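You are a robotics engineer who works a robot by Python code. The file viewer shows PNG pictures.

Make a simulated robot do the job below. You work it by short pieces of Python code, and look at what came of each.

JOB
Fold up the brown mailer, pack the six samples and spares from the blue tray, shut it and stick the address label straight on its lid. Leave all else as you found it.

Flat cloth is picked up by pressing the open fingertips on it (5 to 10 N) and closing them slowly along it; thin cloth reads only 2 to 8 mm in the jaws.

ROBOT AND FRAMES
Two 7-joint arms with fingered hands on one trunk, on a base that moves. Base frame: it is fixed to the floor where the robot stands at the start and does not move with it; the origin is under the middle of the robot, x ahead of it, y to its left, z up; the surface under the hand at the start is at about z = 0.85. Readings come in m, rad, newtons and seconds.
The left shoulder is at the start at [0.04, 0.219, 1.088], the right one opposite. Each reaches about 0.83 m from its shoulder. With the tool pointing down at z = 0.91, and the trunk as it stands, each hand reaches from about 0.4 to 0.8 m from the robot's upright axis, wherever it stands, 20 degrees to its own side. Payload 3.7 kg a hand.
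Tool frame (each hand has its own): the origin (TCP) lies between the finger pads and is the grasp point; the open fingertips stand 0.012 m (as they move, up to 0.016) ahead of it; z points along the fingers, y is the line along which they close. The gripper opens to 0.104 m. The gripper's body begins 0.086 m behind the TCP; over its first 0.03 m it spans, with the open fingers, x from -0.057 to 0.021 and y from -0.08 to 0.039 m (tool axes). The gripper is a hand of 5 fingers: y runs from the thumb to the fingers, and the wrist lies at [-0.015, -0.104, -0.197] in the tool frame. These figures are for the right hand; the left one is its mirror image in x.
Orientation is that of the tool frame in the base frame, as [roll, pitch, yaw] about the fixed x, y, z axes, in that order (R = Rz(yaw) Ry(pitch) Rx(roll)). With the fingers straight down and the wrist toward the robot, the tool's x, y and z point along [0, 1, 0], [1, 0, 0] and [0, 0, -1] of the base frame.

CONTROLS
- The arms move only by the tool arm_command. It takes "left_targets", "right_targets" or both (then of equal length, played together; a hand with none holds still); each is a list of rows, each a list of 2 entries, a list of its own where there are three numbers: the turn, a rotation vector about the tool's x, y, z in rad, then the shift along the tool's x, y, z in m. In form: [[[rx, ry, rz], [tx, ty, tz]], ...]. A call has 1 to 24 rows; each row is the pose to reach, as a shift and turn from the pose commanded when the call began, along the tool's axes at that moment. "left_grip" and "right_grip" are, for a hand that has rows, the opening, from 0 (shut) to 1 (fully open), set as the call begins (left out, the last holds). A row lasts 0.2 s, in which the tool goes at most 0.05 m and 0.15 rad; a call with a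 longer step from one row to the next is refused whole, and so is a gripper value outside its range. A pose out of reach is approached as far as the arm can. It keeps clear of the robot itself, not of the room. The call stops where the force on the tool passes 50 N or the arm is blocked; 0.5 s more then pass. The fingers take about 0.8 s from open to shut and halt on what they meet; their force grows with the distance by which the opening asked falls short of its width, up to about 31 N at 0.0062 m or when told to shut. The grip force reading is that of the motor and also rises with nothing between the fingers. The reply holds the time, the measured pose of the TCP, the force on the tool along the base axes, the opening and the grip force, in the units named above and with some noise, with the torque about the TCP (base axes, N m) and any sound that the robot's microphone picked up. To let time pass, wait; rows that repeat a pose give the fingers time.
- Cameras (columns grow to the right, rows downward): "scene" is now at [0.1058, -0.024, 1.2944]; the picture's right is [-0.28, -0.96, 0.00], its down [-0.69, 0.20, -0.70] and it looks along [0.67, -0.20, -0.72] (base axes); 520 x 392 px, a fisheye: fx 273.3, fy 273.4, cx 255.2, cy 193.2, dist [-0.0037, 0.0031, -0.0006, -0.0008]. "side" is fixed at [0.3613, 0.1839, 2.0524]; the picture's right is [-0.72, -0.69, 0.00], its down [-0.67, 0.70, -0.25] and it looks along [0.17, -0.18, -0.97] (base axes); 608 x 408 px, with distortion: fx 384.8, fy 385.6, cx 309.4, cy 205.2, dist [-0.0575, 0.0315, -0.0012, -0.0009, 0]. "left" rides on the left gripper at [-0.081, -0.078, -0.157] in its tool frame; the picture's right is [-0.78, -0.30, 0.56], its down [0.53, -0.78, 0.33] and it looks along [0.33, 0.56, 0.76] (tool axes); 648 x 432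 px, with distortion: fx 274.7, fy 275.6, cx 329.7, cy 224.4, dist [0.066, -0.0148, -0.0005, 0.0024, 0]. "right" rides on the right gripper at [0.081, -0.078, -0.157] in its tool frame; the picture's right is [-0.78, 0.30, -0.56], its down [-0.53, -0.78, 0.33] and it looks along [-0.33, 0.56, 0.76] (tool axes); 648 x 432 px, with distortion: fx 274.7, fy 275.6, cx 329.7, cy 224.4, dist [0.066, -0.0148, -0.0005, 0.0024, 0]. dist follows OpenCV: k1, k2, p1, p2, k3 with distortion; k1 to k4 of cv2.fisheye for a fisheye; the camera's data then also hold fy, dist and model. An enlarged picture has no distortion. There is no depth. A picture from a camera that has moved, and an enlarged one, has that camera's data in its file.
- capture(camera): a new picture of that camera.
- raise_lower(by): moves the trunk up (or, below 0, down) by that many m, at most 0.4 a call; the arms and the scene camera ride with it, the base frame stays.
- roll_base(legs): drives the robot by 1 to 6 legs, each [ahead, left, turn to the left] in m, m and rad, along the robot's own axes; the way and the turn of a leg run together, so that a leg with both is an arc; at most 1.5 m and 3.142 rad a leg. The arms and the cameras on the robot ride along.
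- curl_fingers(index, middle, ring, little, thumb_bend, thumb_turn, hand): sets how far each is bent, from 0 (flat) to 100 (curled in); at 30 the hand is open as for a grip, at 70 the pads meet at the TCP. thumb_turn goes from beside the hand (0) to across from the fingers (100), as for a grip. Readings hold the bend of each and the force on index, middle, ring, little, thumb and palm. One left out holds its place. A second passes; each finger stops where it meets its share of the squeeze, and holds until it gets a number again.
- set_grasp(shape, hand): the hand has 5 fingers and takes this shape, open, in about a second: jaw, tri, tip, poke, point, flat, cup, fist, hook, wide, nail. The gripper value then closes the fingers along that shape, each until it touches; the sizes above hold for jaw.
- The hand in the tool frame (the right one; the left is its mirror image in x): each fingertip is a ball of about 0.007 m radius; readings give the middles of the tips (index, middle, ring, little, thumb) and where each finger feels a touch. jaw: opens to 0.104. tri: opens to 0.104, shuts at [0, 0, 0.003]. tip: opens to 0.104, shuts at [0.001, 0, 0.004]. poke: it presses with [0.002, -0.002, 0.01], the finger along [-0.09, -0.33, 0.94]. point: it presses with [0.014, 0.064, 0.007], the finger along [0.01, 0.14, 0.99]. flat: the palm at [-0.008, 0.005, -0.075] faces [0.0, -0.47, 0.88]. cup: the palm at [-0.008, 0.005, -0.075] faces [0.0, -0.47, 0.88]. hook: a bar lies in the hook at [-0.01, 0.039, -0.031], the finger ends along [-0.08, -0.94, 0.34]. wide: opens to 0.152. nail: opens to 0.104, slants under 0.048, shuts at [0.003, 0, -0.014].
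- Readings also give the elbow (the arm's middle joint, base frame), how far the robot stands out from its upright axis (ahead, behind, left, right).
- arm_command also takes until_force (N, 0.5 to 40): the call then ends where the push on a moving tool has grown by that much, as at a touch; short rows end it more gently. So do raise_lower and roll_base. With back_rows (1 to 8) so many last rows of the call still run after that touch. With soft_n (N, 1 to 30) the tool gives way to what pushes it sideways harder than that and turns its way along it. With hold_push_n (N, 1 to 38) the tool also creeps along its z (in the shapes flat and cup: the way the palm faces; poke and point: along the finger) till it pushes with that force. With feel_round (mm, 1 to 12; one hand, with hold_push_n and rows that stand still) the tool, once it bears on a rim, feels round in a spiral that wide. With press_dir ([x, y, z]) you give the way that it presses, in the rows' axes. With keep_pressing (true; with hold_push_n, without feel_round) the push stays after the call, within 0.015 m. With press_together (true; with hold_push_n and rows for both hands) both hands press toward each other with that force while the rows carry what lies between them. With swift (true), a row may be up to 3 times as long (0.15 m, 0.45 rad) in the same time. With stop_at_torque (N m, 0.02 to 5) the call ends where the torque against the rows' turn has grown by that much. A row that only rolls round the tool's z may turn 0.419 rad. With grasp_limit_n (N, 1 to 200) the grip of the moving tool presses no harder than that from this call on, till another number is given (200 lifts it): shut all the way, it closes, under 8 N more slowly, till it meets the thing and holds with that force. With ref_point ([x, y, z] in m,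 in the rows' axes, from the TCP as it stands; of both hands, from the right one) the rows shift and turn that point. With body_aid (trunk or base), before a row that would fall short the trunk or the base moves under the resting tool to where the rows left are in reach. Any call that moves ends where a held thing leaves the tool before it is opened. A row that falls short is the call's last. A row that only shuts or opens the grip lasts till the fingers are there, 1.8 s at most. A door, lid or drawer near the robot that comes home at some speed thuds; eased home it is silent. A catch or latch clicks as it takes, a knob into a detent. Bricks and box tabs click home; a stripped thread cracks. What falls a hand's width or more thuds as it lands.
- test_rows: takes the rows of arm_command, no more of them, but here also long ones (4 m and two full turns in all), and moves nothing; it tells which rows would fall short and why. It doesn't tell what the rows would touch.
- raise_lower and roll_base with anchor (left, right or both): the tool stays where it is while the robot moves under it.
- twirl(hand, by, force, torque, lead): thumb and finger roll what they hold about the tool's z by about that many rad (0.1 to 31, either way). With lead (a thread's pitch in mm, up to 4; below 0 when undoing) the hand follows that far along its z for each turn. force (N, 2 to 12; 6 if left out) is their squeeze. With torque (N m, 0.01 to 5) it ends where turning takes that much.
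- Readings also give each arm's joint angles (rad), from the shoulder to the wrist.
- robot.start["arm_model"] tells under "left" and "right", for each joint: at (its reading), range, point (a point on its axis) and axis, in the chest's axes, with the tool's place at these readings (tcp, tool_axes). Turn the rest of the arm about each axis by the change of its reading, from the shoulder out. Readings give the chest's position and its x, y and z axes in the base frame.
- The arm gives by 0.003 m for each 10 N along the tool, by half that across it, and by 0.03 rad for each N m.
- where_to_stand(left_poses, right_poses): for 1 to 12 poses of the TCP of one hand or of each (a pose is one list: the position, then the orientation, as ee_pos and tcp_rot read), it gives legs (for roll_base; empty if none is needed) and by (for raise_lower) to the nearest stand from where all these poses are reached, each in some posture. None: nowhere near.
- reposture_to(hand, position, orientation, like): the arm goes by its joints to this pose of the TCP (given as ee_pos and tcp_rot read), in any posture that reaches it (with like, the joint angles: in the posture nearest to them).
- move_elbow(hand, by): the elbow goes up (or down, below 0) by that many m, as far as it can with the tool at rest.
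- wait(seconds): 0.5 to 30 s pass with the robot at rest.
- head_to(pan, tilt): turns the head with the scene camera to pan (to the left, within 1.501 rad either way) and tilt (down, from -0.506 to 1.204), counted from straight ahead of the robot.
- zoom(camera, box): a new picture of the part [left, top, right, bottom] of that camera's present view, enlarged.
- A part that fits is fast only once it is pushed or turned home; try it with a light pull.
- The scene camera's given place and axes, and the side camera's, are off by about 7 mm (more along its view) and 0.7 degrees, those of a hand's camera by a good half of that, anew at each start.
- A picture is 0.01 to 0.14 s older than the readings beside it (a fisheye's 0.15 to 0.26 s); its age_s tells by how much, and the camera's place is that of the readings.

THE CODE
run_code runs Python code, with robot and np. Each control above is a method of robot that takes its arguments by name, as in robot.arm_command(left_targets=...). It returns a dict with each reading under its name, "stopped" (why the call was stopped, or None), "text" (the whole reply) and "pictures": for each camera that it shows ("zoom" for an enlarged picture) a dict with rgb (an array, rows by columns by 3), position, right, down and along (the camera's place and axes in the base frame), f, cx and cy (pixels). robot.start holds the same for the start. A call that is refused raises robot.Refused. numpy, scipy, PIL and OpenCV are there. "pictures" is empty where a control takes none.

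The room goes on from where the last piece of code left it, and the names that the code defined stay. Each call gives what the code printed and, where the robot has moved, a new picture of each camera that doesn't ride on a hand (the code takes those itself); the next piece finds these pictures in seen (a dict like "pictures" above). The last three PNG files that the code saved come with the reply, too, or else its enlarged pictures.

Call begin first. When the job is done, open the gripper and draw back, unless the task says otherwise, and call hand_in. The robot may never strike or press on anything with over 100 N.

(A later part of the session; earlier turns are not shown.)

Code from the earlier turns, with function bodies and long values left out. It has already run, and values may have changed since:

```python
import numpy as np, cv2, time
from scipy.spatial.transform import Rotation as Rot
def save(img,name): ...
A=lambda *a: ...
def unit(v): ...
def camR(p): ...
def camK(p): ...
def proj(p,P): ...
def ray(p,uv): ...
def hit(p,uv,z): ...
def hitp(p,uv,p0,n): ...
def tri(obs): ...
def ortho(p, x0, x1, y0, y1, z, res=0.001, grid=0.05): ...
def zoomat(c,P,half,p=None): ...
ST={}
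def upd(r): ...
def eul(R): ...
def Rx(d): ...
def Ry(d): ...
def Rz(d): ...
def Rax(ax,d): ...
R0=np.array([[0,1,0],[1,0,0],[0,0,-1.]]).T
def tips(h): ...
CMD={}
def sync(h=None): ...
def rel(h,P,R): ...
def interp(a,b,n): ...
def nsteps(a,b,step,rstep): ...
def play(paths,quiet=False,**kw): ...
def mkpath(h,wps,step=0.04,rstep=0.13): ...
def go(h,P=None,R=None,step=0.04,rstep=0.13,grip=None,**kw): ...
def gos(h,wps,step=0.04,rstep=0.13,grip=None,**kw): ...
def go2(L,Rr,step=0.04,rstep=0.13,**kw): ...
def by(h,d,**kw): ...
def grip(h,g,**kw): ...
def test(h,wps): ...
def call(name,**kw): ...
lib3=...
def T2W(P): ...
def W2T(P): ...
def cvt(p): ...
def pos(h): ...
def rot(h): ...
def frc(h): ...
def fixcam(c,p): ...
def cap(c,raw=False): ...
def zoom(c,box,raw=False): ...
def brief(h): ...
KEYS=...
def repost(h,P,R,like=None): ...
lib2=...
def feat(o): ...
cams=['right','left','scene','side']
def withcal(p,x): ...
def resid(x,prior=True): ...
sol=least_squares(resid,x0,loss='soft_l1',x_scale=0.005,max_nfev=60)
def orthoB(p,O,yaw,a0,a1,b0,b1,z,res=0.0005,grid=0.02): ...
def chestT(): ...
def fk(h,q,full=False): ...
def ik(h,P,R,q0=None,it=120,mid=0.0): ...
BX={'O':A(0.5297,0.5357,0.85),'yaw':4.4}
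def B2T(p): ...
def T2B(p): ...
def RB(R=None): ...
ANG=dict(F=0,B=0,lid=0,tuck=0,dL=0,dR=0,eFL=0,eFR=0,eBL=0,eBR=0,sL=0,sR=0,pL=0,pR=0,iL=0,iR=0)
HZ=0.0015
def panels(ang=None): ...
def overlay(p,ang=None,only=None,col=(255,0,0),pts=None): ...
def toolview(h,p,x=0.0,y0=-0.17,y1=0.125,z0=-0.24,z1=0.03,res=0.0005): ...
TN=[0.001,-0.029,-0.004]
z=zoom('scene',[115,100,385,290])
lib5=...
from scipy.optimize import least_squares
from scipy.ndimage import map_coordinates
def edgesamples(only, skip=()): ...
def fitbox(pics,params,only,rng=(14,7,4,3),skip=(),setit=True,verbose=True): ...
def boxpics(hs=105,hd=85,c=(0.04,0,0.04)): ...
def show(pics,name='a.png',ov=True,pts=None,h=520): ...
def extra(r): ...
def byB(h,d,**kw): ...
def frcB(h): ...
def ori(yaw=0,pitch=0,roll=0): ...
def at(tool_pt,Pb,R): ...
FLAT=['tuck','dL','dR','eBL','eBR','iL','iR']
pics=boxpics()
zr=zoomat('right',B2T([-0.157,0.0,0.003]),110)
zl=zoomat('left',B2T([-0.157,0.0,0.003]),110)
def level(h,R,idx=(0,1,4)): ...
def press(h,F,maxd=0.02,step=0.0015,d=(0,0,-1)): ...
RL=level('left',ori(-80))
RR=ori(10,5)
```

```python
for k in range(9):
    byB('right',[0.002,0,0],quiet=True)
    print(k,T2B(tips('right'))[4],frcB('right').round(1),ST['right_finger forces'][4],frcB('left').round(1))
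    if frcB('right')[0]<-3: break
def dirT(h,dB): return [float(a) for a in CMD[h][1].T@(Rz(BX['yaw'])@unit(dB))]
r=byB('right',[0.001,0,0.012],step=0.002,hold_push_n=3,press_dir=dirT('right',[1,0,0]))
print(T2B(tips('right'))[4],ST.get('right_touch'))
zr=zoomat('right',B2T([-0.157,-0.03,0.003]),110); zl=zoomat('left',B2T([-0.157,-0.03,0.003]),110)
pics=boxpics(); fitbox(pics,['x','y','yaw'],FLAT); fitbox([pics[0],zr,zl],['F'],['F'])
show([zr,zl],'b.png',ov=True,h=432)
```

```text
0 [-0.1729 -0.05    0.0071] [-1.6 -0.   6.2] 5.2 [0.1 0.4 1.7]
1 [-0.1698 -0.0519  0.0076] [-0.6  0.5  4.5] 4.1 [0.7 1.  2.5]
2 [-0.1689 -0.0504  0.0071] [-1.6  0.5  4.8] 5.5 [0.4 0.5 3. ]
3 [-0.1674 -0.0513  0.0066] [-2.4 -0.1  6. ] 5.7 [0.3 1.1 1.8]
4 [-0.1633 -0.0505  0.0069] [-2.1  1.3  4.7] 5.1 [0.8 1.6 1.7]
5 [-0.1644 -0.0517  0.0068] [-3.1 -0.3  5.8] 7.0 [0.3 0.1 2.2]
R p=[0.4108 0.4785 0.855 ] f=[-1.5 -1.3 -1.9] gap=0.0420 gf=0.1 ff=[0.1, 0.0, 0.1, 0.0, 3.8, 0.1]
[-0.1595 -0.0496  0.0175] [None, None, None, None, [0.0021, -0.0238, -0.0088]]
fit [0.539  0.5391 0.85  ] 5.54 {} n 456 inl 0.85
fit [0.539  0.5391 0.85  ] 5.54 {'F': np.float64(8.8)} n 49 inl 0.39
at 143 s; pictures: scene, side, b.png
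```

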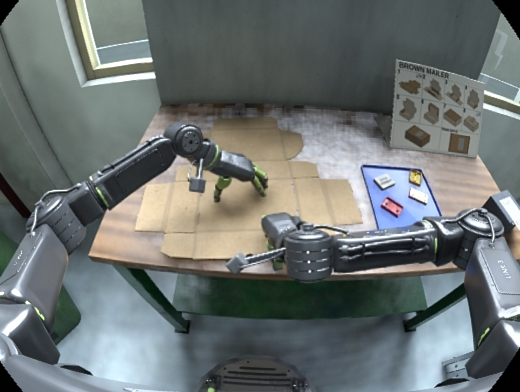

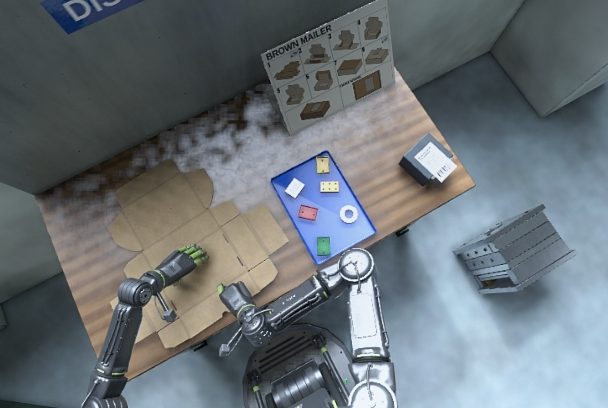

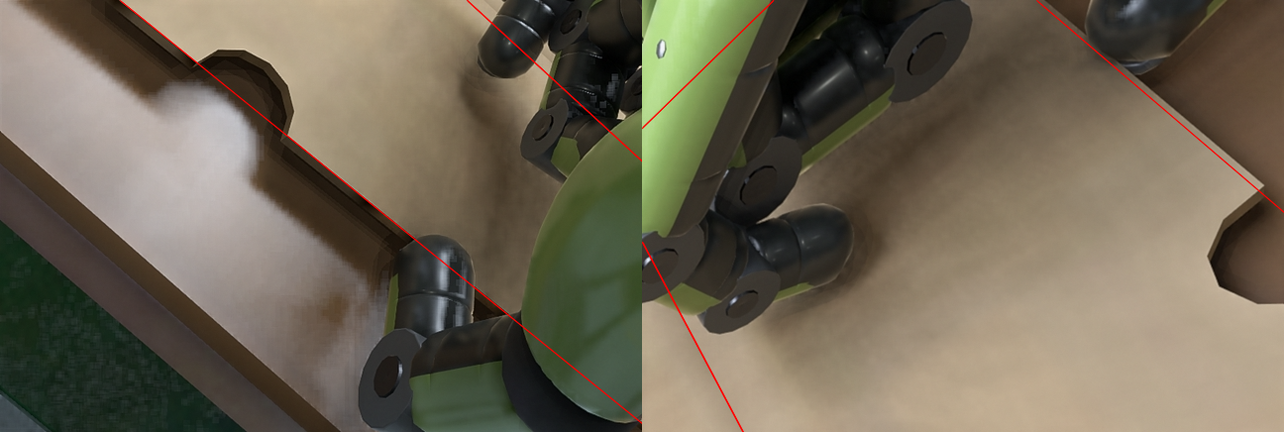

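```python
lib2=lib2.replace("if r['stopped']: print('  stopped:',r['stopped']); break","if r['stopped']:\n            print('  stopped:',r['stopped'][:110]); sync(); break")
open('/workdir/lib2.py','w').write(lib2); _c=dict(CMD); exec(lib2); exec(lib3); exec(lib5); CMD.update(_c)
lib6=r'''
def dirT(h,dB): return [float(a) for a in CMD[h][1].T@(Rz(BX['yaw'])@unit(dB))]
def hold(h,F,d=(0,0,-1),n=5):
    sync(h); return play({h:[CMD[h]]*n},hold_push_n=F,keep_pressing=True,press_dir=dirT(h,d))
def level(h,R,idx=(0,1,4)):
    t=A(ST[h+'_fingertips'])[list(idx)]@R.T
    n=unit(np.cross(t[1]-t[0],t[2]-t[0])); n*=np.sign(n[2])
    ax=np.cross(n,[0,0,1]); return Rax(ax,np.degrees(np.arcsin(np.linalg.norm(ax))))@R
def tipB(h,i): return T2B(tips(h))[i]
def touchB(h):
    return [None if t is None else T2B(pos(h)+rot(h)@A(t)).round(4) for t in (ST.get(h+'_touch') or [])]
def fmean(h,s=0.6):
    call('wait',seconds=s); return frcB(h).round(2)
'''
open('/workdir/lib6.py','w').write(lib6); exec(lib6)
hold('left',12)
print(fmean('right',1.0),frcB('left'))
def edgeF(t,r=0.075): t=np.radians(t); return A(-0.082-r*np.cos(t),0,0.0015+r*np.sin(t))
th=8
for t in (16,24,32,40):
    m=np.radians((t+th)/2)
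    byB('right',edgeF(t)-edgeF(th),step=0.003,hold_push_n=2.5,press_dir=dirT('right',[np.cos(m),0,-np.sin(m)]),quiet=True); th=t
    print(t,tipB('right',4),fmean('right'),ST['right_finger forces'],frcB('left').round(1))
pics=boxpics(); ANG['F']=40; fitbox(pics,['x','y','yaw'],FLAT); fitbox(pics,['F'],['F','eFL','eFR'])
show(pics)
```

```text
L p=[0.5553 0.5599 0.8618] f=[-0.2  1.5 12.5] gap=0.0940 gf=0.1 ff=[0.1, 4.5, 0.0, 0.0, 7.7, 0.1]
[-0.28  0.35 -0.3 ] [ 0.4892  0.1032 12.6   ]
16 [-0.1585 -0.0518  0.028 ] [-0.22  0.06  0.2 ] [0.0, 0.1, 0.1, 0.0, 0.0, 0.0] [-1.1  2.4 13.4]
24 [-0.1506 -0.0516  0.0362] [0.27 0.16 0.3 ] [0.1, 0.1, 0.0, 0.1, 0.1, 0.0] [-0.7  1.8 12.3]
32 [-0.1456 -0.0527  0.0447] [-0.16  0.27  0.7 ] [0.0, 0.1, 0.1, 0.0, 0.0, 0.0] [-0.3  0.3 12.5]
40 [-0.1354 -0.0527  0.0503] [ 0.42 -0.53 -0.2 ] [0.0, 0.0, 0.0, 0.0, 0.0, 0.0] [-0.8  1.8 13. ]
fit [0.5396 0.5346 0.85  ] 5.49 {} n 353 inl 0.67
fit [0.5396 0.5346 0.85  ] 5.49 {'F': np.float64(35.4)} n 62 inl 0.79
at 156 s; pictures: scene, side, a.png
```

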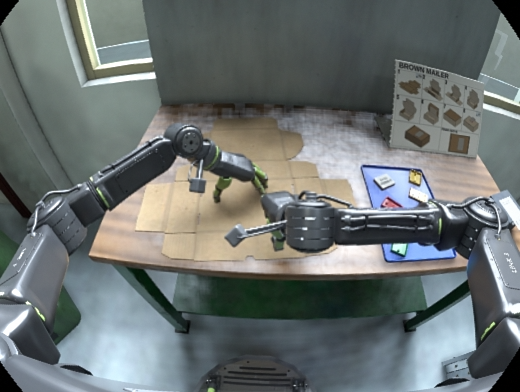

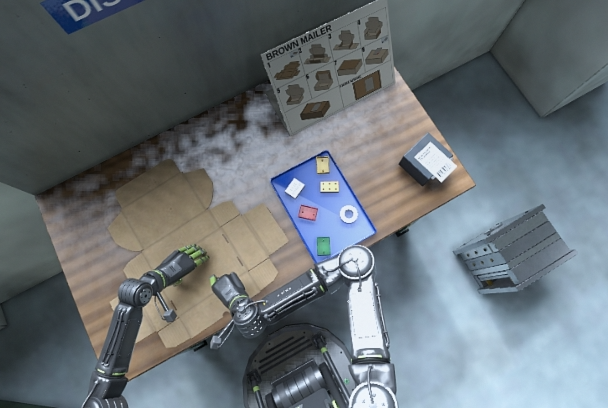

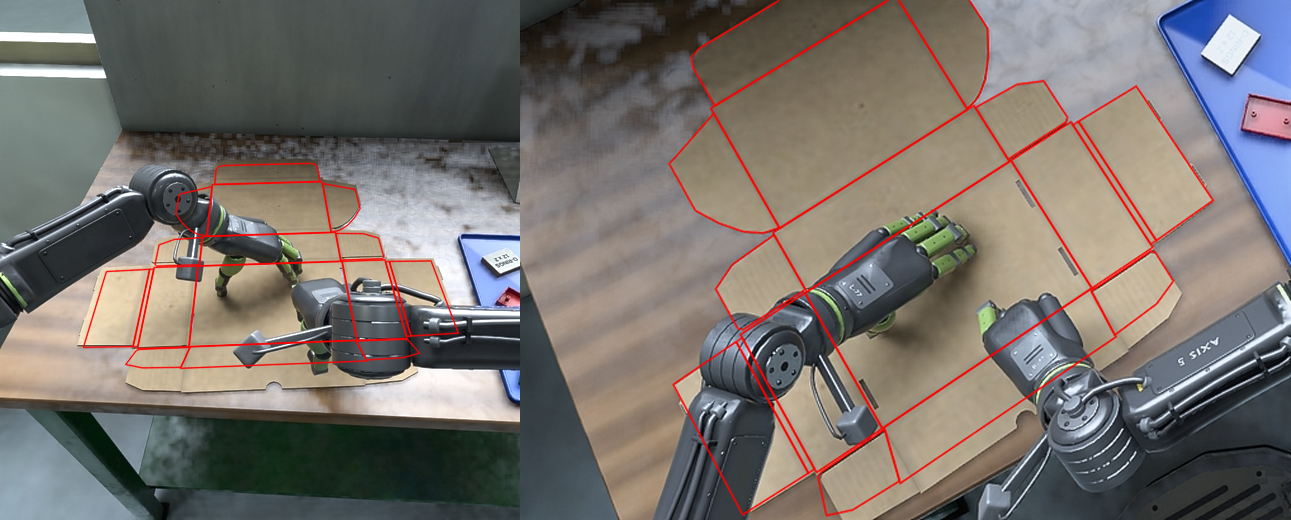

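```python
ANG['F']=0
print(ST['robot x, y, heading'],ST['chest position'],ST['chest axes'],ST['head pan, tilt'])
call('wait',seconds=1.0)
pics=boxpics()
fitbox(pics[:1],['x','y','yaw'],FLAT+['F','eFL'],setit=False)
fitbox(pics[1:],['x','y','yaw'],FLAT+['F','eFL'])
print(ST['robot x, y, heading'],ST['chest position'],ST['chest axes'],ST['head pan, tilt'])
show(pics)
```

```text
[0.1468, 0.4668, -0.303] [0.1486, 0.4683, 1.1925] [[0.9539, -0.3001, -0.0013], [0.3001, 0.9539, -0.0002], [0.0013, -0.0002, 1.0]] [0.051, 0.85]
fit [0.5405 0.5445 0.85  ] 4.95 {} n 223 inl 0.68
fit [0.5387 0.5344 0.85  ] 5.58 {} n 262 inl 0.91
[0.1468, 0.4668, -0.303] [0.1486, 0.4682, 1.1924] [[0.9539, -0.3001, -0.0013], [0.3001, 0.9539, -0.0002], [0.0013, -0.0002, 1.0]] [0.051, 0.85]
at 159 s; pictures: scene, side, a.png
```

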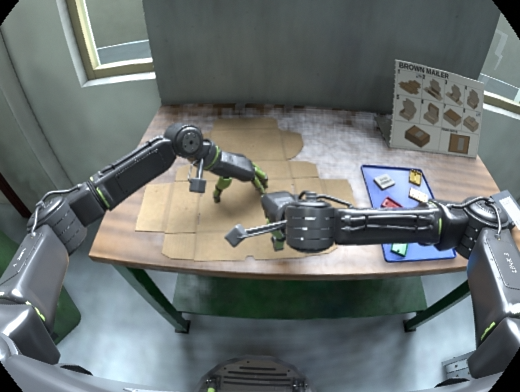

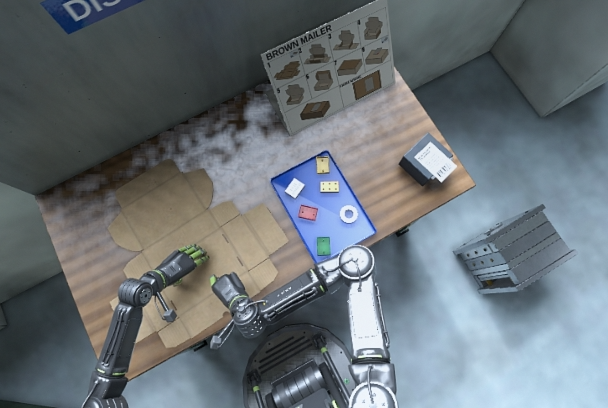

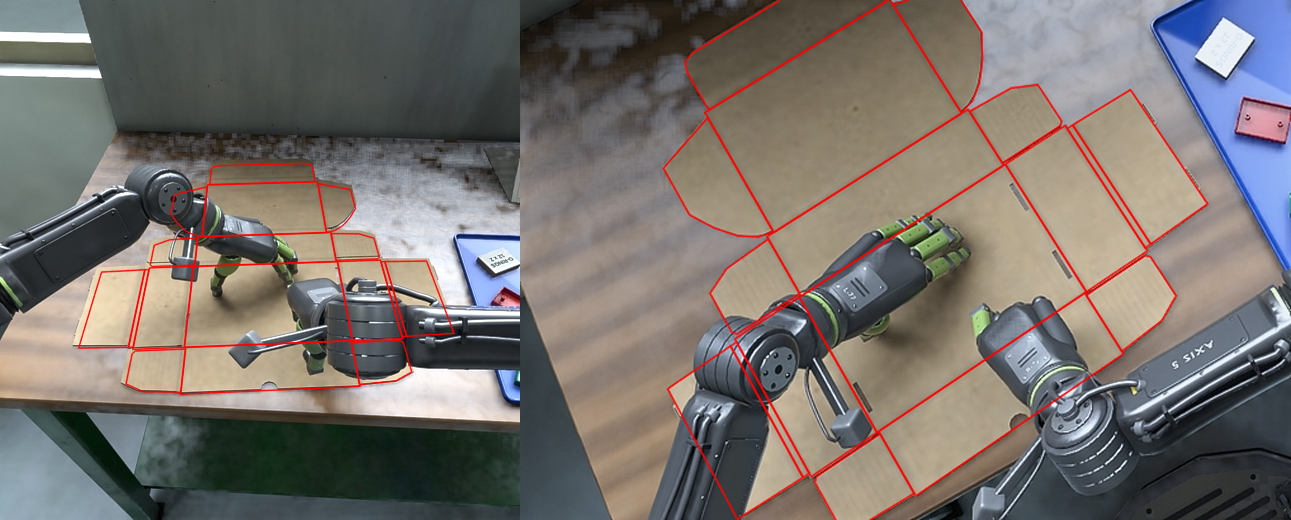

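```python
def orthoov(p,z=0.853,x0=0.34,x1=0.94,y0=0.22,y1=0.86,res=0.001):
    im=ortho(p,x0,x1,y0,y1,z,res,0)
    for n,(poly,T) in panels().items():
        W=B2T(poly); cv2.polylines(im,[np.round(np.c_[(y1-W[:,1])/res,(x1-W[:,0])/res]*16).astype(np.int32)],True,(255,0,0),1,cv2.LINE_AA,4)
    return im
save(np.hstack([orthoov(p) for p in pics]),'a.png')
print({k:v for k,v in pics[0].items() if k!='rgb'})
```

```text
{'position': array([0.1056, 0.4957, 1.3945]), 'right': array([ 0.0507, -0.9987,  0.0001]), 'down': array([-0.7512, -0.0382, -0.659 ]), 'along': array([ 0.6582,  0.0334, -0.7522]), 'f': 431.5, 'cx': 277.2, 'cy': 281.1, 'age_s': 0.209, 'T': True}
at 159 s; pictures: a.png
```

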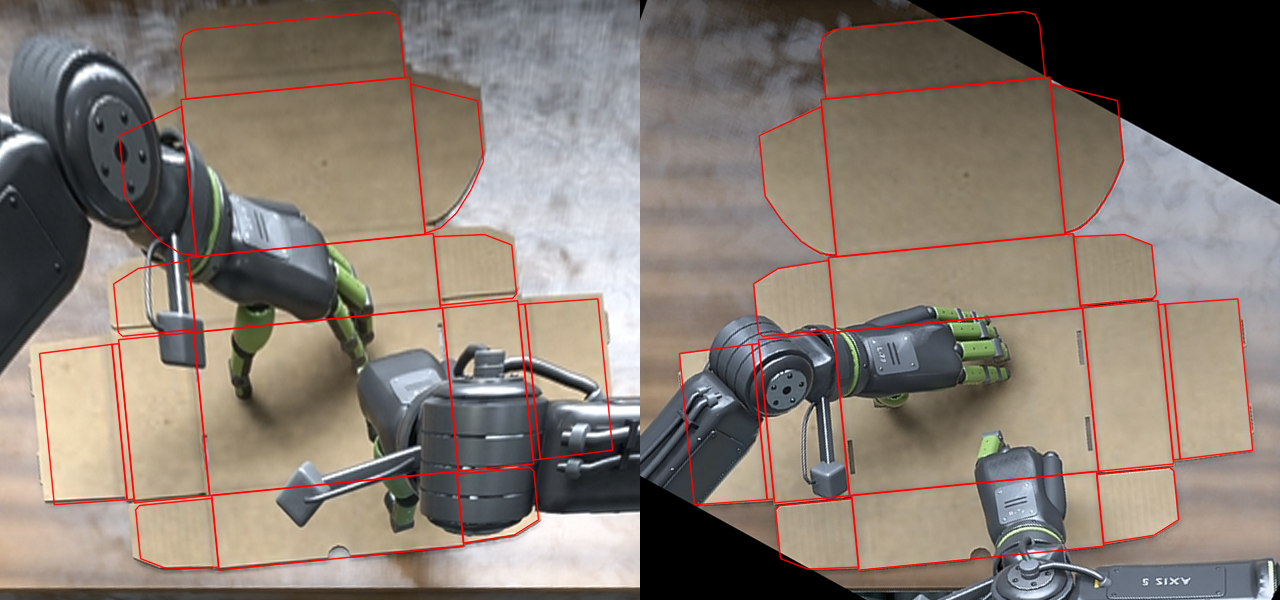

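```python
CALV={c:(sol.x[6*k:6*k+3].tolist(),sol.x[6*k+3:6*k+6].tolist()) for k,c in enumerate(cams)}
lib3=lib3.replace("CAL={}","CAL={c:(A(v[0]),A(v[1])) for c,v in %r.items()}"%CALV)
open('/workdir/lib3.py','w').write(lib3); exec(lib3)
pics=boxpics()
fitbox(pics[:1],['x','y','yaw'],FLAT+['F','eFL'],setit=False)
fitbox(pics,['x','y','yaw'],FLAT+['F','eFL'])
RR=ori(10,5)
go('right',at(TN,[-0.172,-0.04,0.015],RR),RR)
by('right',[0,0,-0.010],quiet=True)
for k in range(8):
    by('right',[0,0,-0.0012],quiet=True)
    if ST['right_finger forces'][4]>0.6: break
print(tipB('right',4),ST['right_finger forces'],frcB('left'))
for k in range(9):
    byB('right',[0.002,0,0],quiet=True)
    print(k,tipB('right',4),frcB('right').round(1),ST['right_finger forces'][4],frcB('left').round(1))
    if frcB('right')[0]<-3.5: break
```

```text
fit [0.5392 0.5393 0.85  ] 5.58 {} n 299 inl 0.91
fit [0.5385 0.5392 0.85  ] 5.59 {} n 566 inl 0.88
R p=[0.3979 0.4906 0.864 ] f=[0.6 0.2 0.6] gap=0.0422 gf=0.1 ff=[0.0, 0.0, 0.1, 0.1, 0.0, 0.0]
[-0.1734 -0.0398  0.0081] [0.0, 0.0, 0.1, 0.0, 0.1, 0.1] [ 0.3092  0.4737 12.8   ]
0 [-0.1711 -0.0393  0.0087] [-0.4  0.3  1.3] 1.2 [-1.6  1.3 13.8]
1 [-0.1693 -0.0384  0.0083] [-0.2 -0.2  1.1] 1.9 [ 0.4 -0.4 13.1]
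2 [-0.1676 -0.0369  0.0082] [-0.7 -0.7  3.3] 2.7 [ 1.3  1.2 11.7]
3 [-0.1657 -0.0383  0.0078] [-1.2 -0.2  4. ] 4.0 [ 0.1  0.6 11.9]
4 [-0.1643 -0.0394  0.0096] [-0.7 -0.8  2.9] 3.0 [ 0.7 -0.3 12.5]
5 [-0.1631 -0.0381  0.008 ] [-3.  -0.9  3.6] 7.3 [-0.7  0.3 11.7]
6 [-0.1623 -0.0396  0.0086] [-6.7 -2.5  6.5] 11.6 [ 2.3  0.8 11.4]
at 173 s; pictures: scene, side, 274_zoom.png, 276_zoom.png
```

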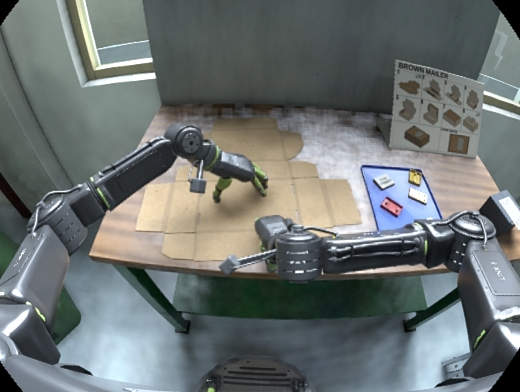

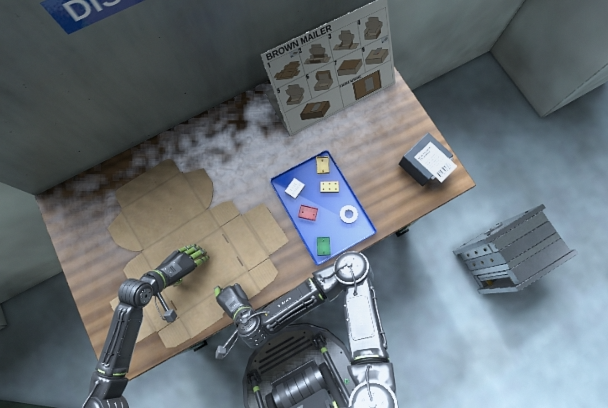

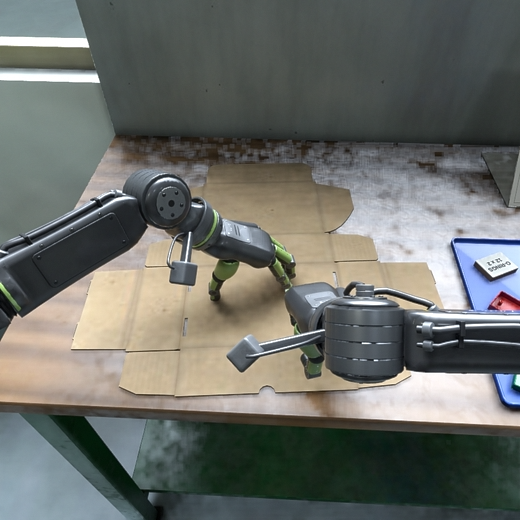

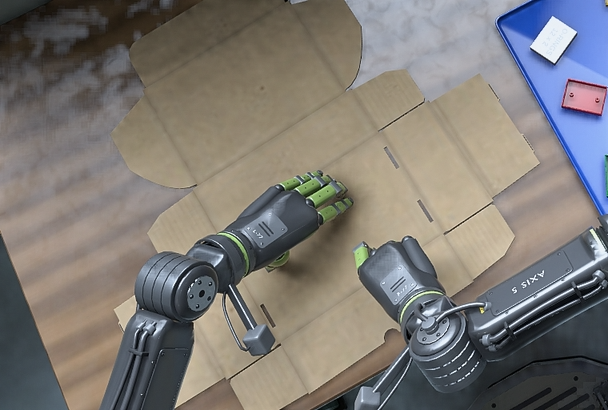

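```python
th=0
for t in (10,20,30,40):
    m=np.radians((t+th)/2)
    byB('right',edgeF(t)-edgeF(th),step=0.003,hold_push_n=4,press_dir=dirT('right',[np.cos(m),0,-np.sin(m)]),quiet=True); th=t
    f=fmean('right')
    print(t,tipB('right',4),f,ST['right_finger forces'],frcB('left').round(1),ST.get('right_touch'))
    if ST['right_finger forces'][4]<0.4: break
pics=boxpics(); ANG['F']=th; fitbox(pics,['x','y','yaw'],FLAT); fitbox(pics,['F'],['F','eFL','eFR'])
show([pics[0],zoomat('left',B2T([-0.14,-0.04,0.04]),130)])
```

```text
10 [-0.1604 -0.0369  0.0177] [-2.94 -0.62 -1.4 ] [0.0, 0.0, 0.0, 0.1, 5.5, 0.1] [ 1.2  0.3 11.7] [None, None, None, None, [0.0016, -0.0231, -0.008]]
20 [-0.1557 -0.0381  0.0299] [-2.87 -3.36 -2.3 ] [0.0, 0.0, 0.0, 0.0, 5.8, 0.0] [ 1.  -0.3 12.8] [None, None, None, None, [0.0046, -0.0232, -0.0085]]
30 [-0.1499 -0.0373  0.0405] [-3.82 -2.23 -3.4 ] [0.0, 0.0, 0.1, 0.1, 6.2, 0.0] [ 2.8  0.3 12.3] [None, None, None, None, [0.0058, -0.0235, -0.0091]]
40 [-0.1441 -0.0363  0.0526] [-6.22 -2.02 -0.2 ] [0.0, 0.0, 0.0, 0.0, 7.7, 0.0] [ 2.9  1.1 11.4] [None, None, None, None, [0.0033, -0.0225, -0.0087]]
fit [0.5417 0.5392 0.85  ] 6.24 {} n 441 inl 0.89
fit [0.5417 0.5392 0.85  ] 6.24 {'F': np.float64(36.9)} n 144 inl 0.93
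at 185 s; pictures: scene, side, a.png
```

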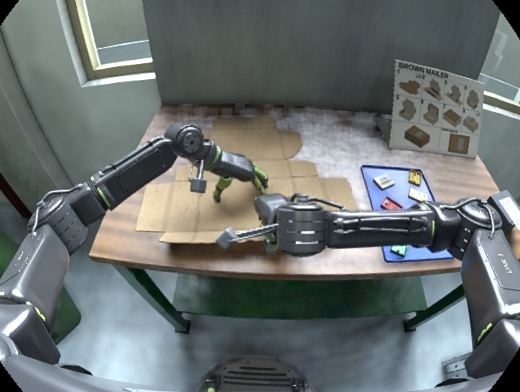

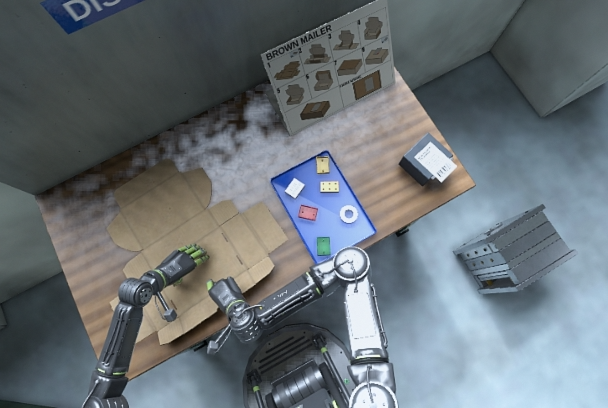

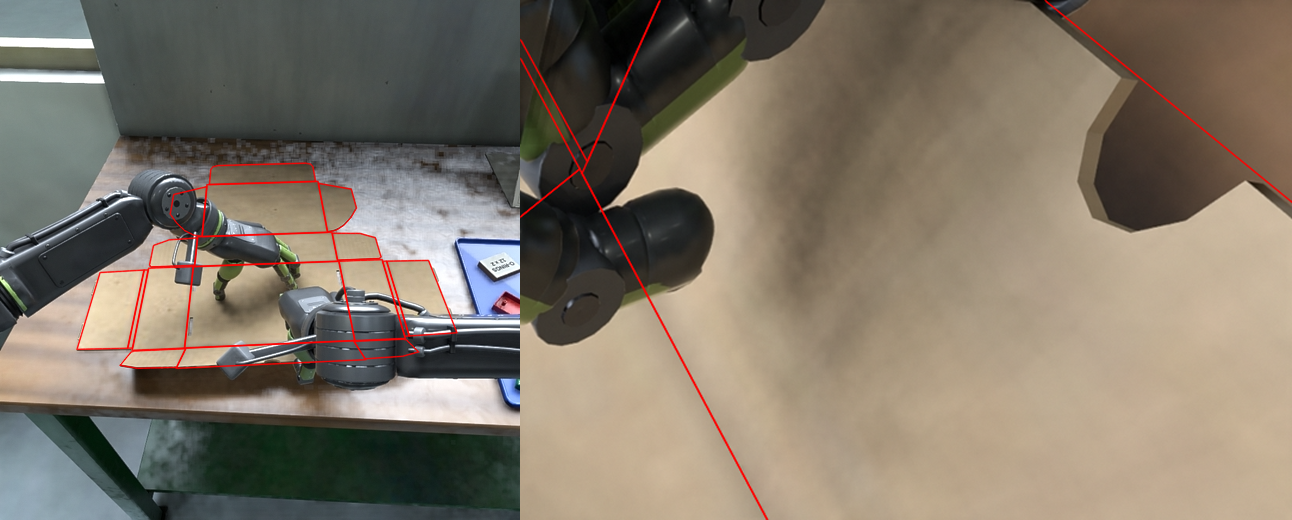

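```python
th=37
for t in (47,57):
    m=np.radians((t+th)/2)
    byB('right',edgeF(t)-edgeF(th),step=0.003,hold_push_n=4,press_dir=dirT('right',[np.cos(m),0,-np.sin(m)]),quiet=True); th=t
    f=fmean('right')
    print(t,tipB('right',4),f,ST['right_finger forces'],frcB('left').round(1))
pics=boxpics(); ANG['F']=th; fitbox(pics,['x','y','yaw'],FLAT); fitbox(pics,['F'],['F','eFL','eFR'])
byB('right',[-0.02,0,0.012],step=0.004)
byB('right',[-0.02,-0.12,0.04])
def scanfit(pics,k,only,vals,**kw):
    best=None
    S=edgesamples(only); sc=[]
    Gs=[]
    for p in pics:
        f=np.log(cv2.GaussianBlur(p['rgb'].astype(np.float32),(0,0),1.2)+12); g=f.mean(2); c=f[...,0]-f[...,2]
        Gs.append([cv2.Sobel(a,cv2.CV_32F,*d) for a in (g,c) for d in ((1,0),(0,1))])
    for v in vals:
        P=panels({k:v}); a=np.array([P[n][0][i] for n,i,t in S]); b=np.array([P[n][0][(i+1)%len(P[n][0])] for n,i,t in S]); t=np.array([s[2] for s in S])[:,None]
        W=B2T(a+(b-a)*t); W2=B2T(a+(b-a)*(t+0.01)); s=0
        for p,G in zip(pics,Gs):
            uv=proj(p,W); tv=proj(p,W2)-uv; tv/=np.linalg.norm(tv,axis=1,keepdims=True)+1e-9
            g=[map_coordinates(x,[uv[:,1],uv[:,0]],order=1,mode='constant') for x in G]
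            e=np.abs(-g[0]*tv[:,1]+g[1]*tv[:,0])+2*np.abs(-g[2]*tv[:,1]+g[3]*tv[:,0])
            s+=np.minimum(e,0.5).mean()
        sc.append(s)
    sc=np.array(sc); i=sc.argmax(); ANG[k]=float(vals[i]); print('scan',k,vals[i],round(sc[i],3),'median',round(np.median(sc),3))
    return vals[i]
call('wait',seconds=1.0)
pics=boxpics(); fitbox(pics,['x','y','yaw'],FLAT); scanfit(pics,'F',['F','eFL','eFR'],np.arange(0,70,1.0)); fitbox(pics,['F'],['F','eFL','eFR'],rng=(4,3))
show(pics)
```

```text
47 [-0.1373 -0.0361  0.0622] [-5.18 -2.15  0.2 ] [0.1, 0.1, 0.1, 0.1, 8.5, 0.1] [ 1.2  1.7 12.3]
57 [-0.1253 -0.0345  0.0718] [-4.57 -0.6   0.  ] [0.0, 0.0, 0.0, 0.0, 5.9, 0.0] [ 1.8  1.7 12. ]
fit [0.5418 0.5394 0.85  ] 6.27 {} n 430 inl 0.9
fit [0.5418 0.5394 0.85  ] 6.27 {'F': np.float64(58.7)} n 138 inl 0.75
R p=[0.432  0.4931 0.9202] f=[ 0.7  0.3 -0.7] gap=0.0419 gf=0.1 ff=[0.1, 0.1, 0.1, 0.2, 0.0, 0.1]
R p=[0.4229 0.3735 0.9593] f=[-1.6  0.   1.2] gap=0.0418 gf=0.1 ff=[0.1, 0.0, 0.0, 0.0, 0.0, 0.0]
fit [0.5417 0.5396 0.85  ] 6.22 {} n 421 inl 0.89
scan F 37.0 0.876 median 0.552
fit [0.5417 0.5396 0.85  ] 6.22 {'F': np.float64(36.5)} n 161 inl 0.83
at 197 s; pictures: scene, side, a.png
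```

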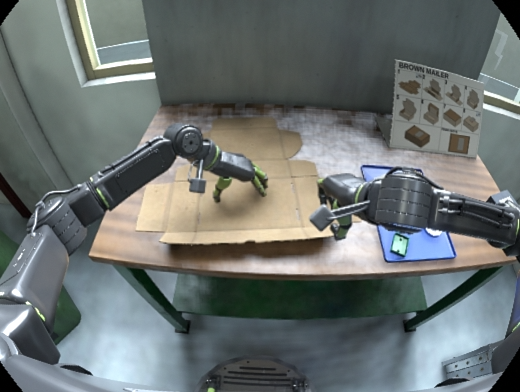

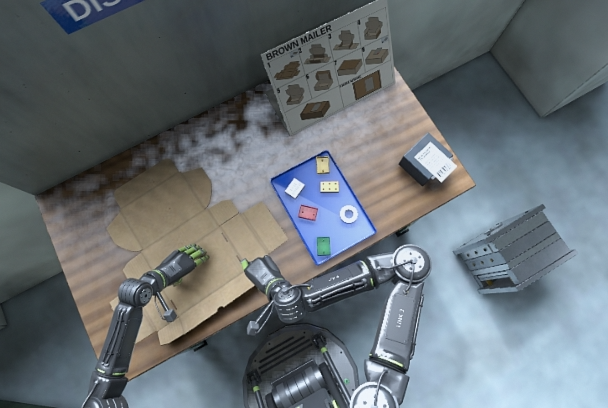

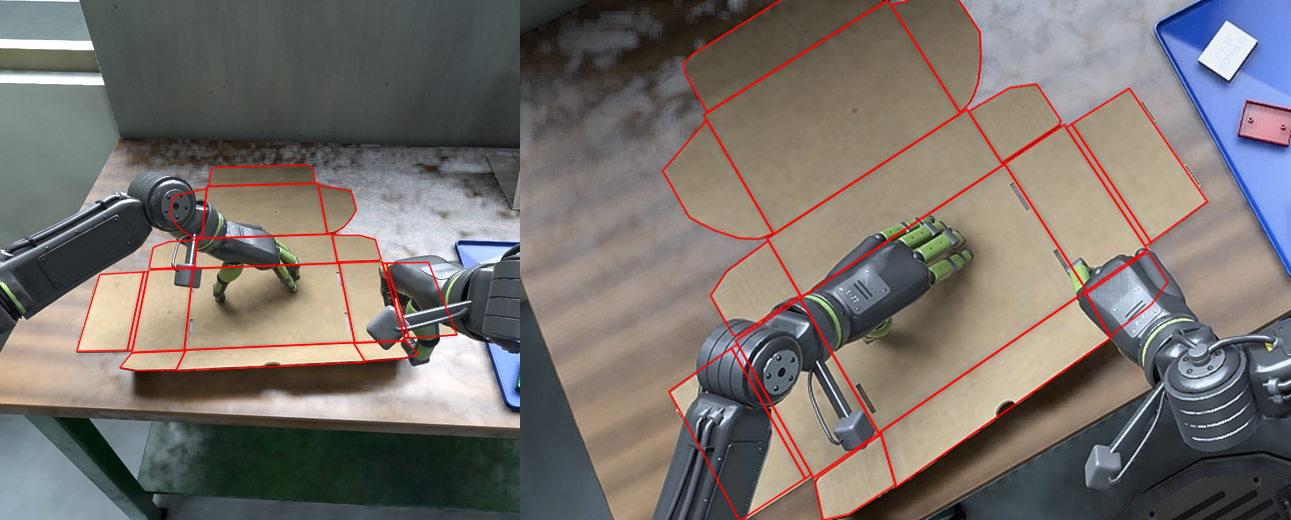

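```python
lib7=r'''
from scipy.optimize import brentq
MCP=np.array([[10,32,-76],[-10,35,-80],[-27,32,-80],[-41,26,-78.]])/1000
FL=np.array([[44,26,18],[48,28,18],[45,27,18],[36,22,17.]])/1000
def chain(b,t,L,side,k=0.7):
    d=np.linalg.norm(t-b)
    def pl(q): 
        a=np.array([0,q,q*(1+k)]); return np.cumsum(np.c_[L*np.cos(a),L*np.sin(a)],0)
    q=0 if d>=L.sum() else brentq(lambda q:np.linalg.norm(pl(q)[-1])-d,0,2.0) if d>np.linalg.norm(pl(2.0)[-1]) else 2.0
    P=pl(q); P=P*(d/np.linalg.norm(P[-1])); e=unit(P[-1]); n=np.array([-e[1],e[0]])
    e3=unit(t-b); n3=unit(side(e3))
    return [b]+[b+e3*(p@e)+n3*(p@n) for p in P]
SHAPES={}
def handmodel(h,ft=None,shape=None):
    ft=A(ft if ft is not None else ST[h+'_fingertips']).copy(); shape=shape or ST[h+'_shape']
    m=A(-1,1,1) if h=='left' else A(1,1,1); ft=ft*m; S=[]
    def seg(n,a,b,r):
        k=max(2,int(np.linalg.norm(A(b)-A(a))/0.006)+1)
        for p in np.linspace(a,b,k): S.append((n,p,r))
    for i,n in enumerate(['index','middle','ring','little']):
        c=chain(MCP[i],ft[i],FL[i],lambda e:np.cross([1,0,0],e))
        seg(n+'P',c[0],c[1],0.0085); seg(n+'M',c[1],c[2],0.008); seg(n,c[2],c[3],0.007)
    b=A(0.003,-0.032,-0.09)
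    if shape=='nail' and ft[4][2]<-0.008:
        ip=ft[4]+A(0,-0.024,-0.003); c=[b,b+(ip-b)*0.57,ip,ft[4]]
    else: c=chain(b,ft[4],A(0.043,0.033,0.022),lambda e:np.cross([-1,0,0],e),k=1.2)
    seg('thumbP',c[0],c[1],0.015); seg('thumbM',c[1],c[2],0.0085); seg('thumb',c[2],c[3],0.0075)
    for a,b in [((8,28,-82),(0,-38,-120)),((-14,30,-86),(-15,-40,-126)),((-40,22,-83),(-30,-40,-120))]: seg('palm',A(a)/1000,A(b)/1000,0.015)
    seg('cuff',A(-15,-58,-140)/1000,A(-15,-72,-158)/1000,0.031); seg('wrist',A(-27,-104,-197)/1000,A(-3,-104,-197)/1000,0.04)
    seg('cam',A(20,-75,-155)/1000,A(70,-82,-160)/1000,0.008); S.append(('cam',A(0.086,-0.086,-0.168),0.024))
    return np.array([s[0] for s in S]),np.array([s[1] for s in S])*m,np.array([s[2] for s in S])
def polydist(Q,poly):
    n=unit(np.cross(poly[1]-poly[0],poly[-1]-poly[0])); hgt=(Q-poly[0])@n; Pp=Q-np.outer(hgt,n)
    ins=np.ones(len(Q),bool); dm=np.full(len(Q),9.); c=poly.mean(0)
    for i in range(len(poly)):
        a,b=poly[i],poly[(i+1)%len(poly)]; e=b-a; s=np.cross(n,e); s*=np.sign((c-a)@s)
        ins&=((Pp-a)@s>=0); t=np.clip((Q-a)@e/(e@e),0,1); dm=np.minimum(dm,np.linalg.norm(Q-a-np.outer(t,e),axis=1))
    return np.where(ins,np.abs(hgt),dm)
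def clear(h,P,R,ang=None,hm=None,other=True,thr=0.006,op=None):
    N,Q,r=hm or handmodel(h); W=A(P)+Q@R.T; Bq=T2B(W); out={}
    def rec(k,d):
        for n in set(N[d<thr]): out[n+'|'+k]=round(float(d[N==n].min()*1000),1)
    for n,(poly,T) in panels(ang).items(): rec(n,polydist(Bq,poly)-r-0.0015)
    rec('table',np.where(W[:,0]>0.345,W[:,2]-0.85-r,1))
    if other:
        o='left' if h=='right' else 'right'; N2,Q2,r2=handmodel(o) if op is None or len(op)<3 else op[2]; Po,Ro=op[:2] if op else CMD[o]; W2=Po+Q2@Ro.T
        D=np.linalg.norm(W[:,None]-W2[None],axis=2)-r[:,None]-r2[None]
        i,j=np.unravel_index(D.argmin(),D.shape)
        if D[i,j]<0.03: out[N[i]+'|other:'+N2[j]]=round(float(D[i,j]*1000),1)
    return {str(k):v for k,v in sorted(out.items(),key=lambda kv:kv[1])}
def scanfit(pics,k,only,vals,**kw):
    S=edgesamples(only); sc=[]; Gs=[]
    for p in pics:
        f=np.log(cv2.GaussianBlur(p['rgb'].astype(np.float32),(0,0),1.2)+12); g=f.mean(2); c=f[...,0]-f[...,2]
        Gs.append([cv2.Sobel(a,cv2.CV_32F,*d) for a in (g,c) for d in ((1,0),(0,1))])
    for v in vals:
        P=panels({k:v}); a=np.array([P[n][0][i] for n,i,t in S]); b=np.array([P[n][0][(i+1)%len(P[n][0])] for n,i,t in S]); t=np.array([s[2] for s in S])[:,None]
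        W=B2T(a+(b-a)*t); W2=B2T(a+(b-a)*(t+0.01)); s=0
        for p,G in zip(pics,Gs):
            uv=proj(p,W); tv=proj(p,W2)-uv; tv/=np.linalg.norm(tv,axis=1,keepdims=True)+1e-9
            g=[map_coordinates(x,[uv[:,1],uv[:,0]],order=1,mode='constant') for x in G]
            e=np.abs(-g[0]*tv[:,1]+g[1]*tv[:,0])+2*np.abs(-g[2]*tv[:,1]+g[3]*tv[:,0])
            s+=np.minimum(e,0.5).mean()
        sc.append(s)
    sc=np.array(sc); i=sc.argmax(); ANG[k]=float(vals[i]); print('scan',k,vals[i],round(sc[i],3),'median',round(np.median(sc),3))
    return vals[i]
def onpanel(n,ab,side,ang=None,off=0.0085):
    # point off the panel n at flat-blank coords ab; side=+1 inside (top) face, -1 outside face
    T=panels(ang)[n][1]; return T[0]@A(ab[0],ab[1],HZ+side*off)+T[1]
def noimg(): save(np.zeros((8,8,3)),'a.png')
'''
open('/workdir/lib7.py','w').write(lib7); exec(lib7)
TB=A(ST['right_fingertips'][4])
def poseF(t):
    R=ori(10,np.interp(t,[36,115],[5,22])); return at(TB,onpanel('F',(-0.082-0.063,-0.075),-1,{'F':t}),R),R
for t in (36,50,70,90,105,116):
    print(t,clear('right',*poseF(t),{'F':t}))
print(test('right',[poseF(t) for t in (36,60,90,116)]).split('\n')[0])
```

```text
36 {'thumb|F': -0.5}
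50 {'thumb|F': -0.5}
70 {'thumb|F': -0.5}
90 {'thumb|F': -0.5}
105 {'thumb|F': -0.5, 'indexM|other:indexP': 28.2}
116 {'thumb|F': -0.5, 'indexM|other:indexP': 25.9}
every row is in reach
at 199 s; pictures: scene, side
```

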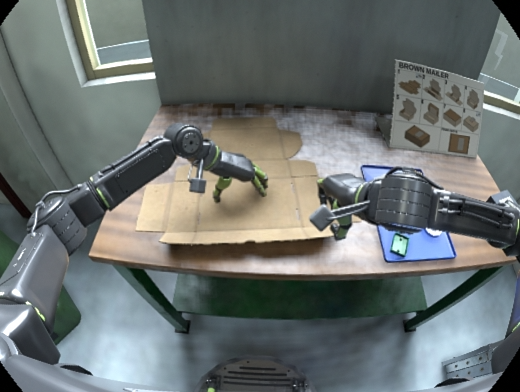

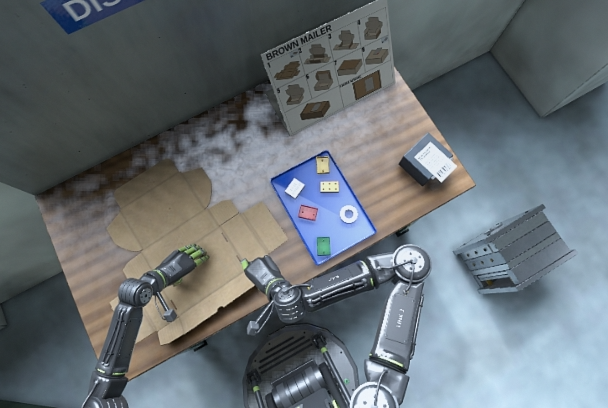

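```python
def poseF(t):
    R=ori(10,np.interp(t,[36,115],[5,22])); return at(TB,onpanel('F',(-0.082-0.063,-0.055),-1,{'F':t}),R),R
print(clear('right',*poseF(116),{'F':116}))
P,R=poseF(36); d=Rz(BX['yaw'])@A(-0.024,0,0)
gos('right',[(P+d+A(0,0,0.05),R),(P+d+A(0,0,-0.004),R)])
go('right',P+A(0,0,-0.002),R,step=0.005)
for t0,t1 in ((36,65),(65,90),(90,114)):
    gos('right',[poseF(t) for t in np.linspace(t0,t1,7)[1:]],quiet=True)
    print(t1,tipB('right',4),fmean('right'),ST['right_finger forces'],frcB('left').round(1))
pics=boxpics(); fitbox(pics,['x','y','yaw'],FLAT); scanfit(pics,'F',['F','eFL','eFR'],np.arange(80,130,1.0)); fitbox(pics,['F'],['F','eFL','eFR'],rng=(4,3))
gos('right',[poseF(t) for t in np.linspace(114,74,6)[1:]],quiet=True)
byB('right',[-0.02,-0.10,0.06]); call('wait',seconds=1.0)
pics=boxpics(); fitbox(pics,['x','y','yaw'],FLAT); scanfit(pics,'F',['F','eFL','eFR'],np.arange(60,130,1.0)); fitbox(pics,['F'],['F','eFL','eFR'],rng=(4,3))
show(pics)
```

```text
{'thumb|F': -0.5, 'indexM|other:palm': 9.7}
R p=[0.4156 0.4782 0.864 ] f=[-0.2  0.4  0.3] gap=0.0418 gf=0.1 ff=[0.0, 0.1, 0.1, 0.0, 0.0, 0.0]
R p=[0.4413 0.4788 0.8684] f=[-2.1  0.2 -0.1] gap=0.0419 gf=0.1 ff=[0.0, 0.1, 0.0, 0.0, 0.3, 0.0]
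65 [-0.1149 -0.0535  0.0537] [-3.18 -0.94 -3.8 ] [0.1, 0.1, 0.0, 0.0, 3.6, 0.0] [ 3.1  0.3 11.8]
90 [-0.0916 -0.0528  0.0635] [-3.55 -1.11 -1.1 ] [0.0, 0.0, 0.1, 0.0, 3.9, 0.1] [ 3.1  0.1 12.2]
114 [-0.0632 -0.0512  0.0647] [-3.63  0.3   0.6 ] [0.0, 0.0, 0.1, 0.1, 3.6, 0.0] [ 1.5 -0.3 10.6]
fit [0.545  0.5382 0.85  ] 7.62 {} n 432 inl 0.9
scan F 110.0 0.851 median 0.579
fit [0.545  0.5382 0.85  ] 7.62 {'F': np.float64(111.3)} n 145 inl 0.79
R p=[0.4718 0.3757 0.9626] f=[ 0.1 -0.4 -0.3] gap=0.0426 gf=0.1 ff=[0.1, 0.0, 0.0, 0.0, 0.0, 0.0]
fit [0.545  0.5385 0.85  ] 7.6 {} n 431 inl 0.86
scan F 75.0 0.835 median 0.47
fit [0.545  0.5385 0.85  ] 7.6 {'F': np.float64(76.9)} n 152 inl 0.72
at 217 s; pictures: scene, side, a.png
```

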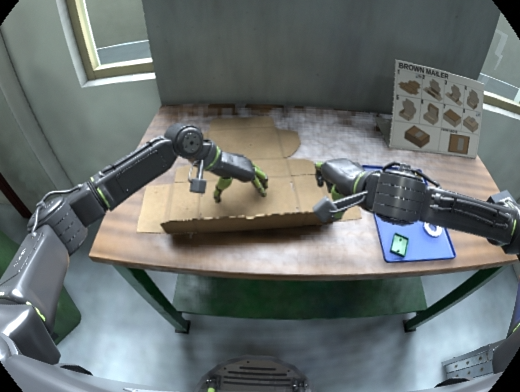

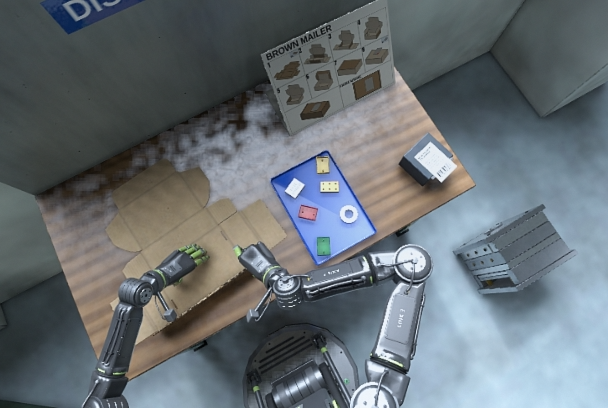

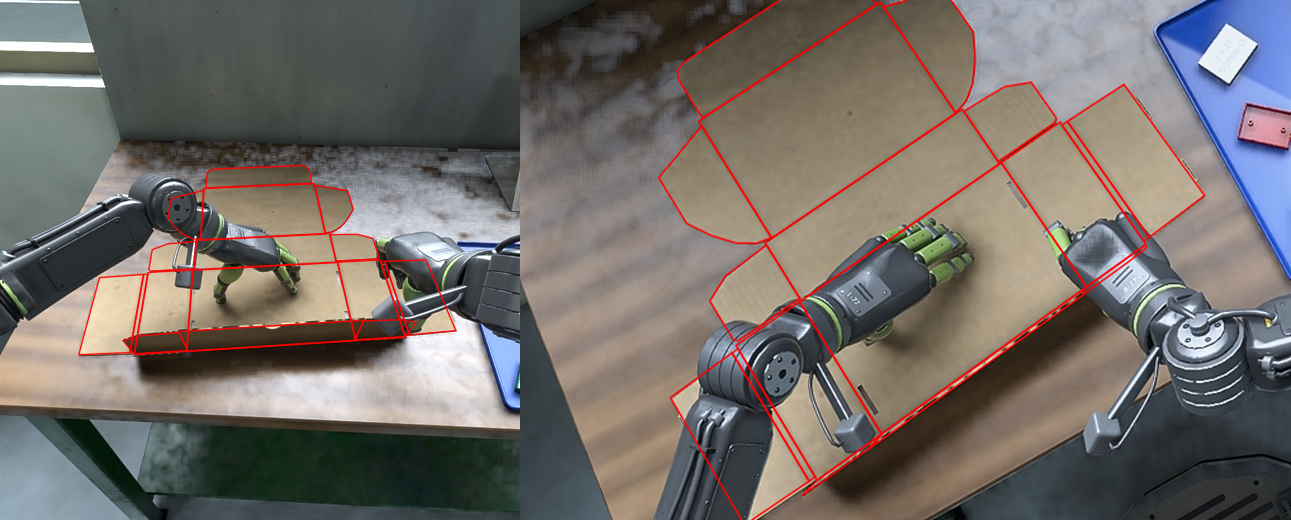

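```python
call('set_grasp',shape='point',hand='right')
call('wait',seconds=10)
pics=boxpics(); scanfit(pics,'F',['F','eFL','eFR'],np.arange(60,130,1.0)); fitbox(pics,['F'],['F','eFL','eFR'],rng=(4,3))
TI=A(ST['right_fingertips'][0]); print(TI)
def poseF(t):
    R=ori(15,25); return at(TI,onpanel('F',(-0.082-0.062,-0.035),-1,{'F':t}),R),R
for t in (76,100,120,132):
    print(t,clear('right',*poseF(t),{'F':t}),clear('left',*CMD['left'],{'F':t},other=False))
print(test('right',[poseF(t) for t in (70,100,130)]).split('\n')[0])
print(T2B(tips('left')))
z=zoom('scene',[180,310,340,392]); z2=zoom('side',[230,300,380,408]); show([z,z2],ov=False)
zb1,zb2=z,z2
```

```text
scan F 78.0 0.841 median 0.467
fit [0.545  0.5385 0.85  ] 7.6 {'F': np.float64(76.9)} n 158 inl 0.72
[ 0.0133  0.063  -0.0004]
76 {'index|F': -0.3, 'indexM|F': -0.0} {'thumb|floor': -1.1, 'index|floor': -0.0, 'middle|floor': 0.4, 'thumb|table': 1.9, 'index|table': 3.0, 'middle|table': 3.4}
100 {'index|F': -0.0} {'thumb|floor': -1.1, 'index|floor': -0.0, 'middle|floor': 0.4, 'thumb|table': 1.9, 'index|table': 3.0, 'middle|table': 3.4}
120 {'index|F': 0.0} {'thumb|floor': -1.1, 'index|floor': -0.0, 'middle|floor': 0.4, 'thumb|table': 1.9, 'index|table': 3.0, 'middle|table': 3.4}
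132 {'index|F': -0.0} {'thumb|floor': -1.1, 'index|floor': -0.0, 'middle|floor': 0.4, 'thumb|table': 1.9, 'index|table': 3.0, 'middle|table': 3.4}
every row is in reach
[[ 0.0155 -0.0415  0.0114]
 [ 0.0327 -0.0386  0.0118]
 [ 0.049  -0.0377  0.0174]
 [ 0.0622 -0.0326  0.0375]
 [ 0.006   0.074   0.0114]]
at 231 s; pictures: scene, side, a.png
```

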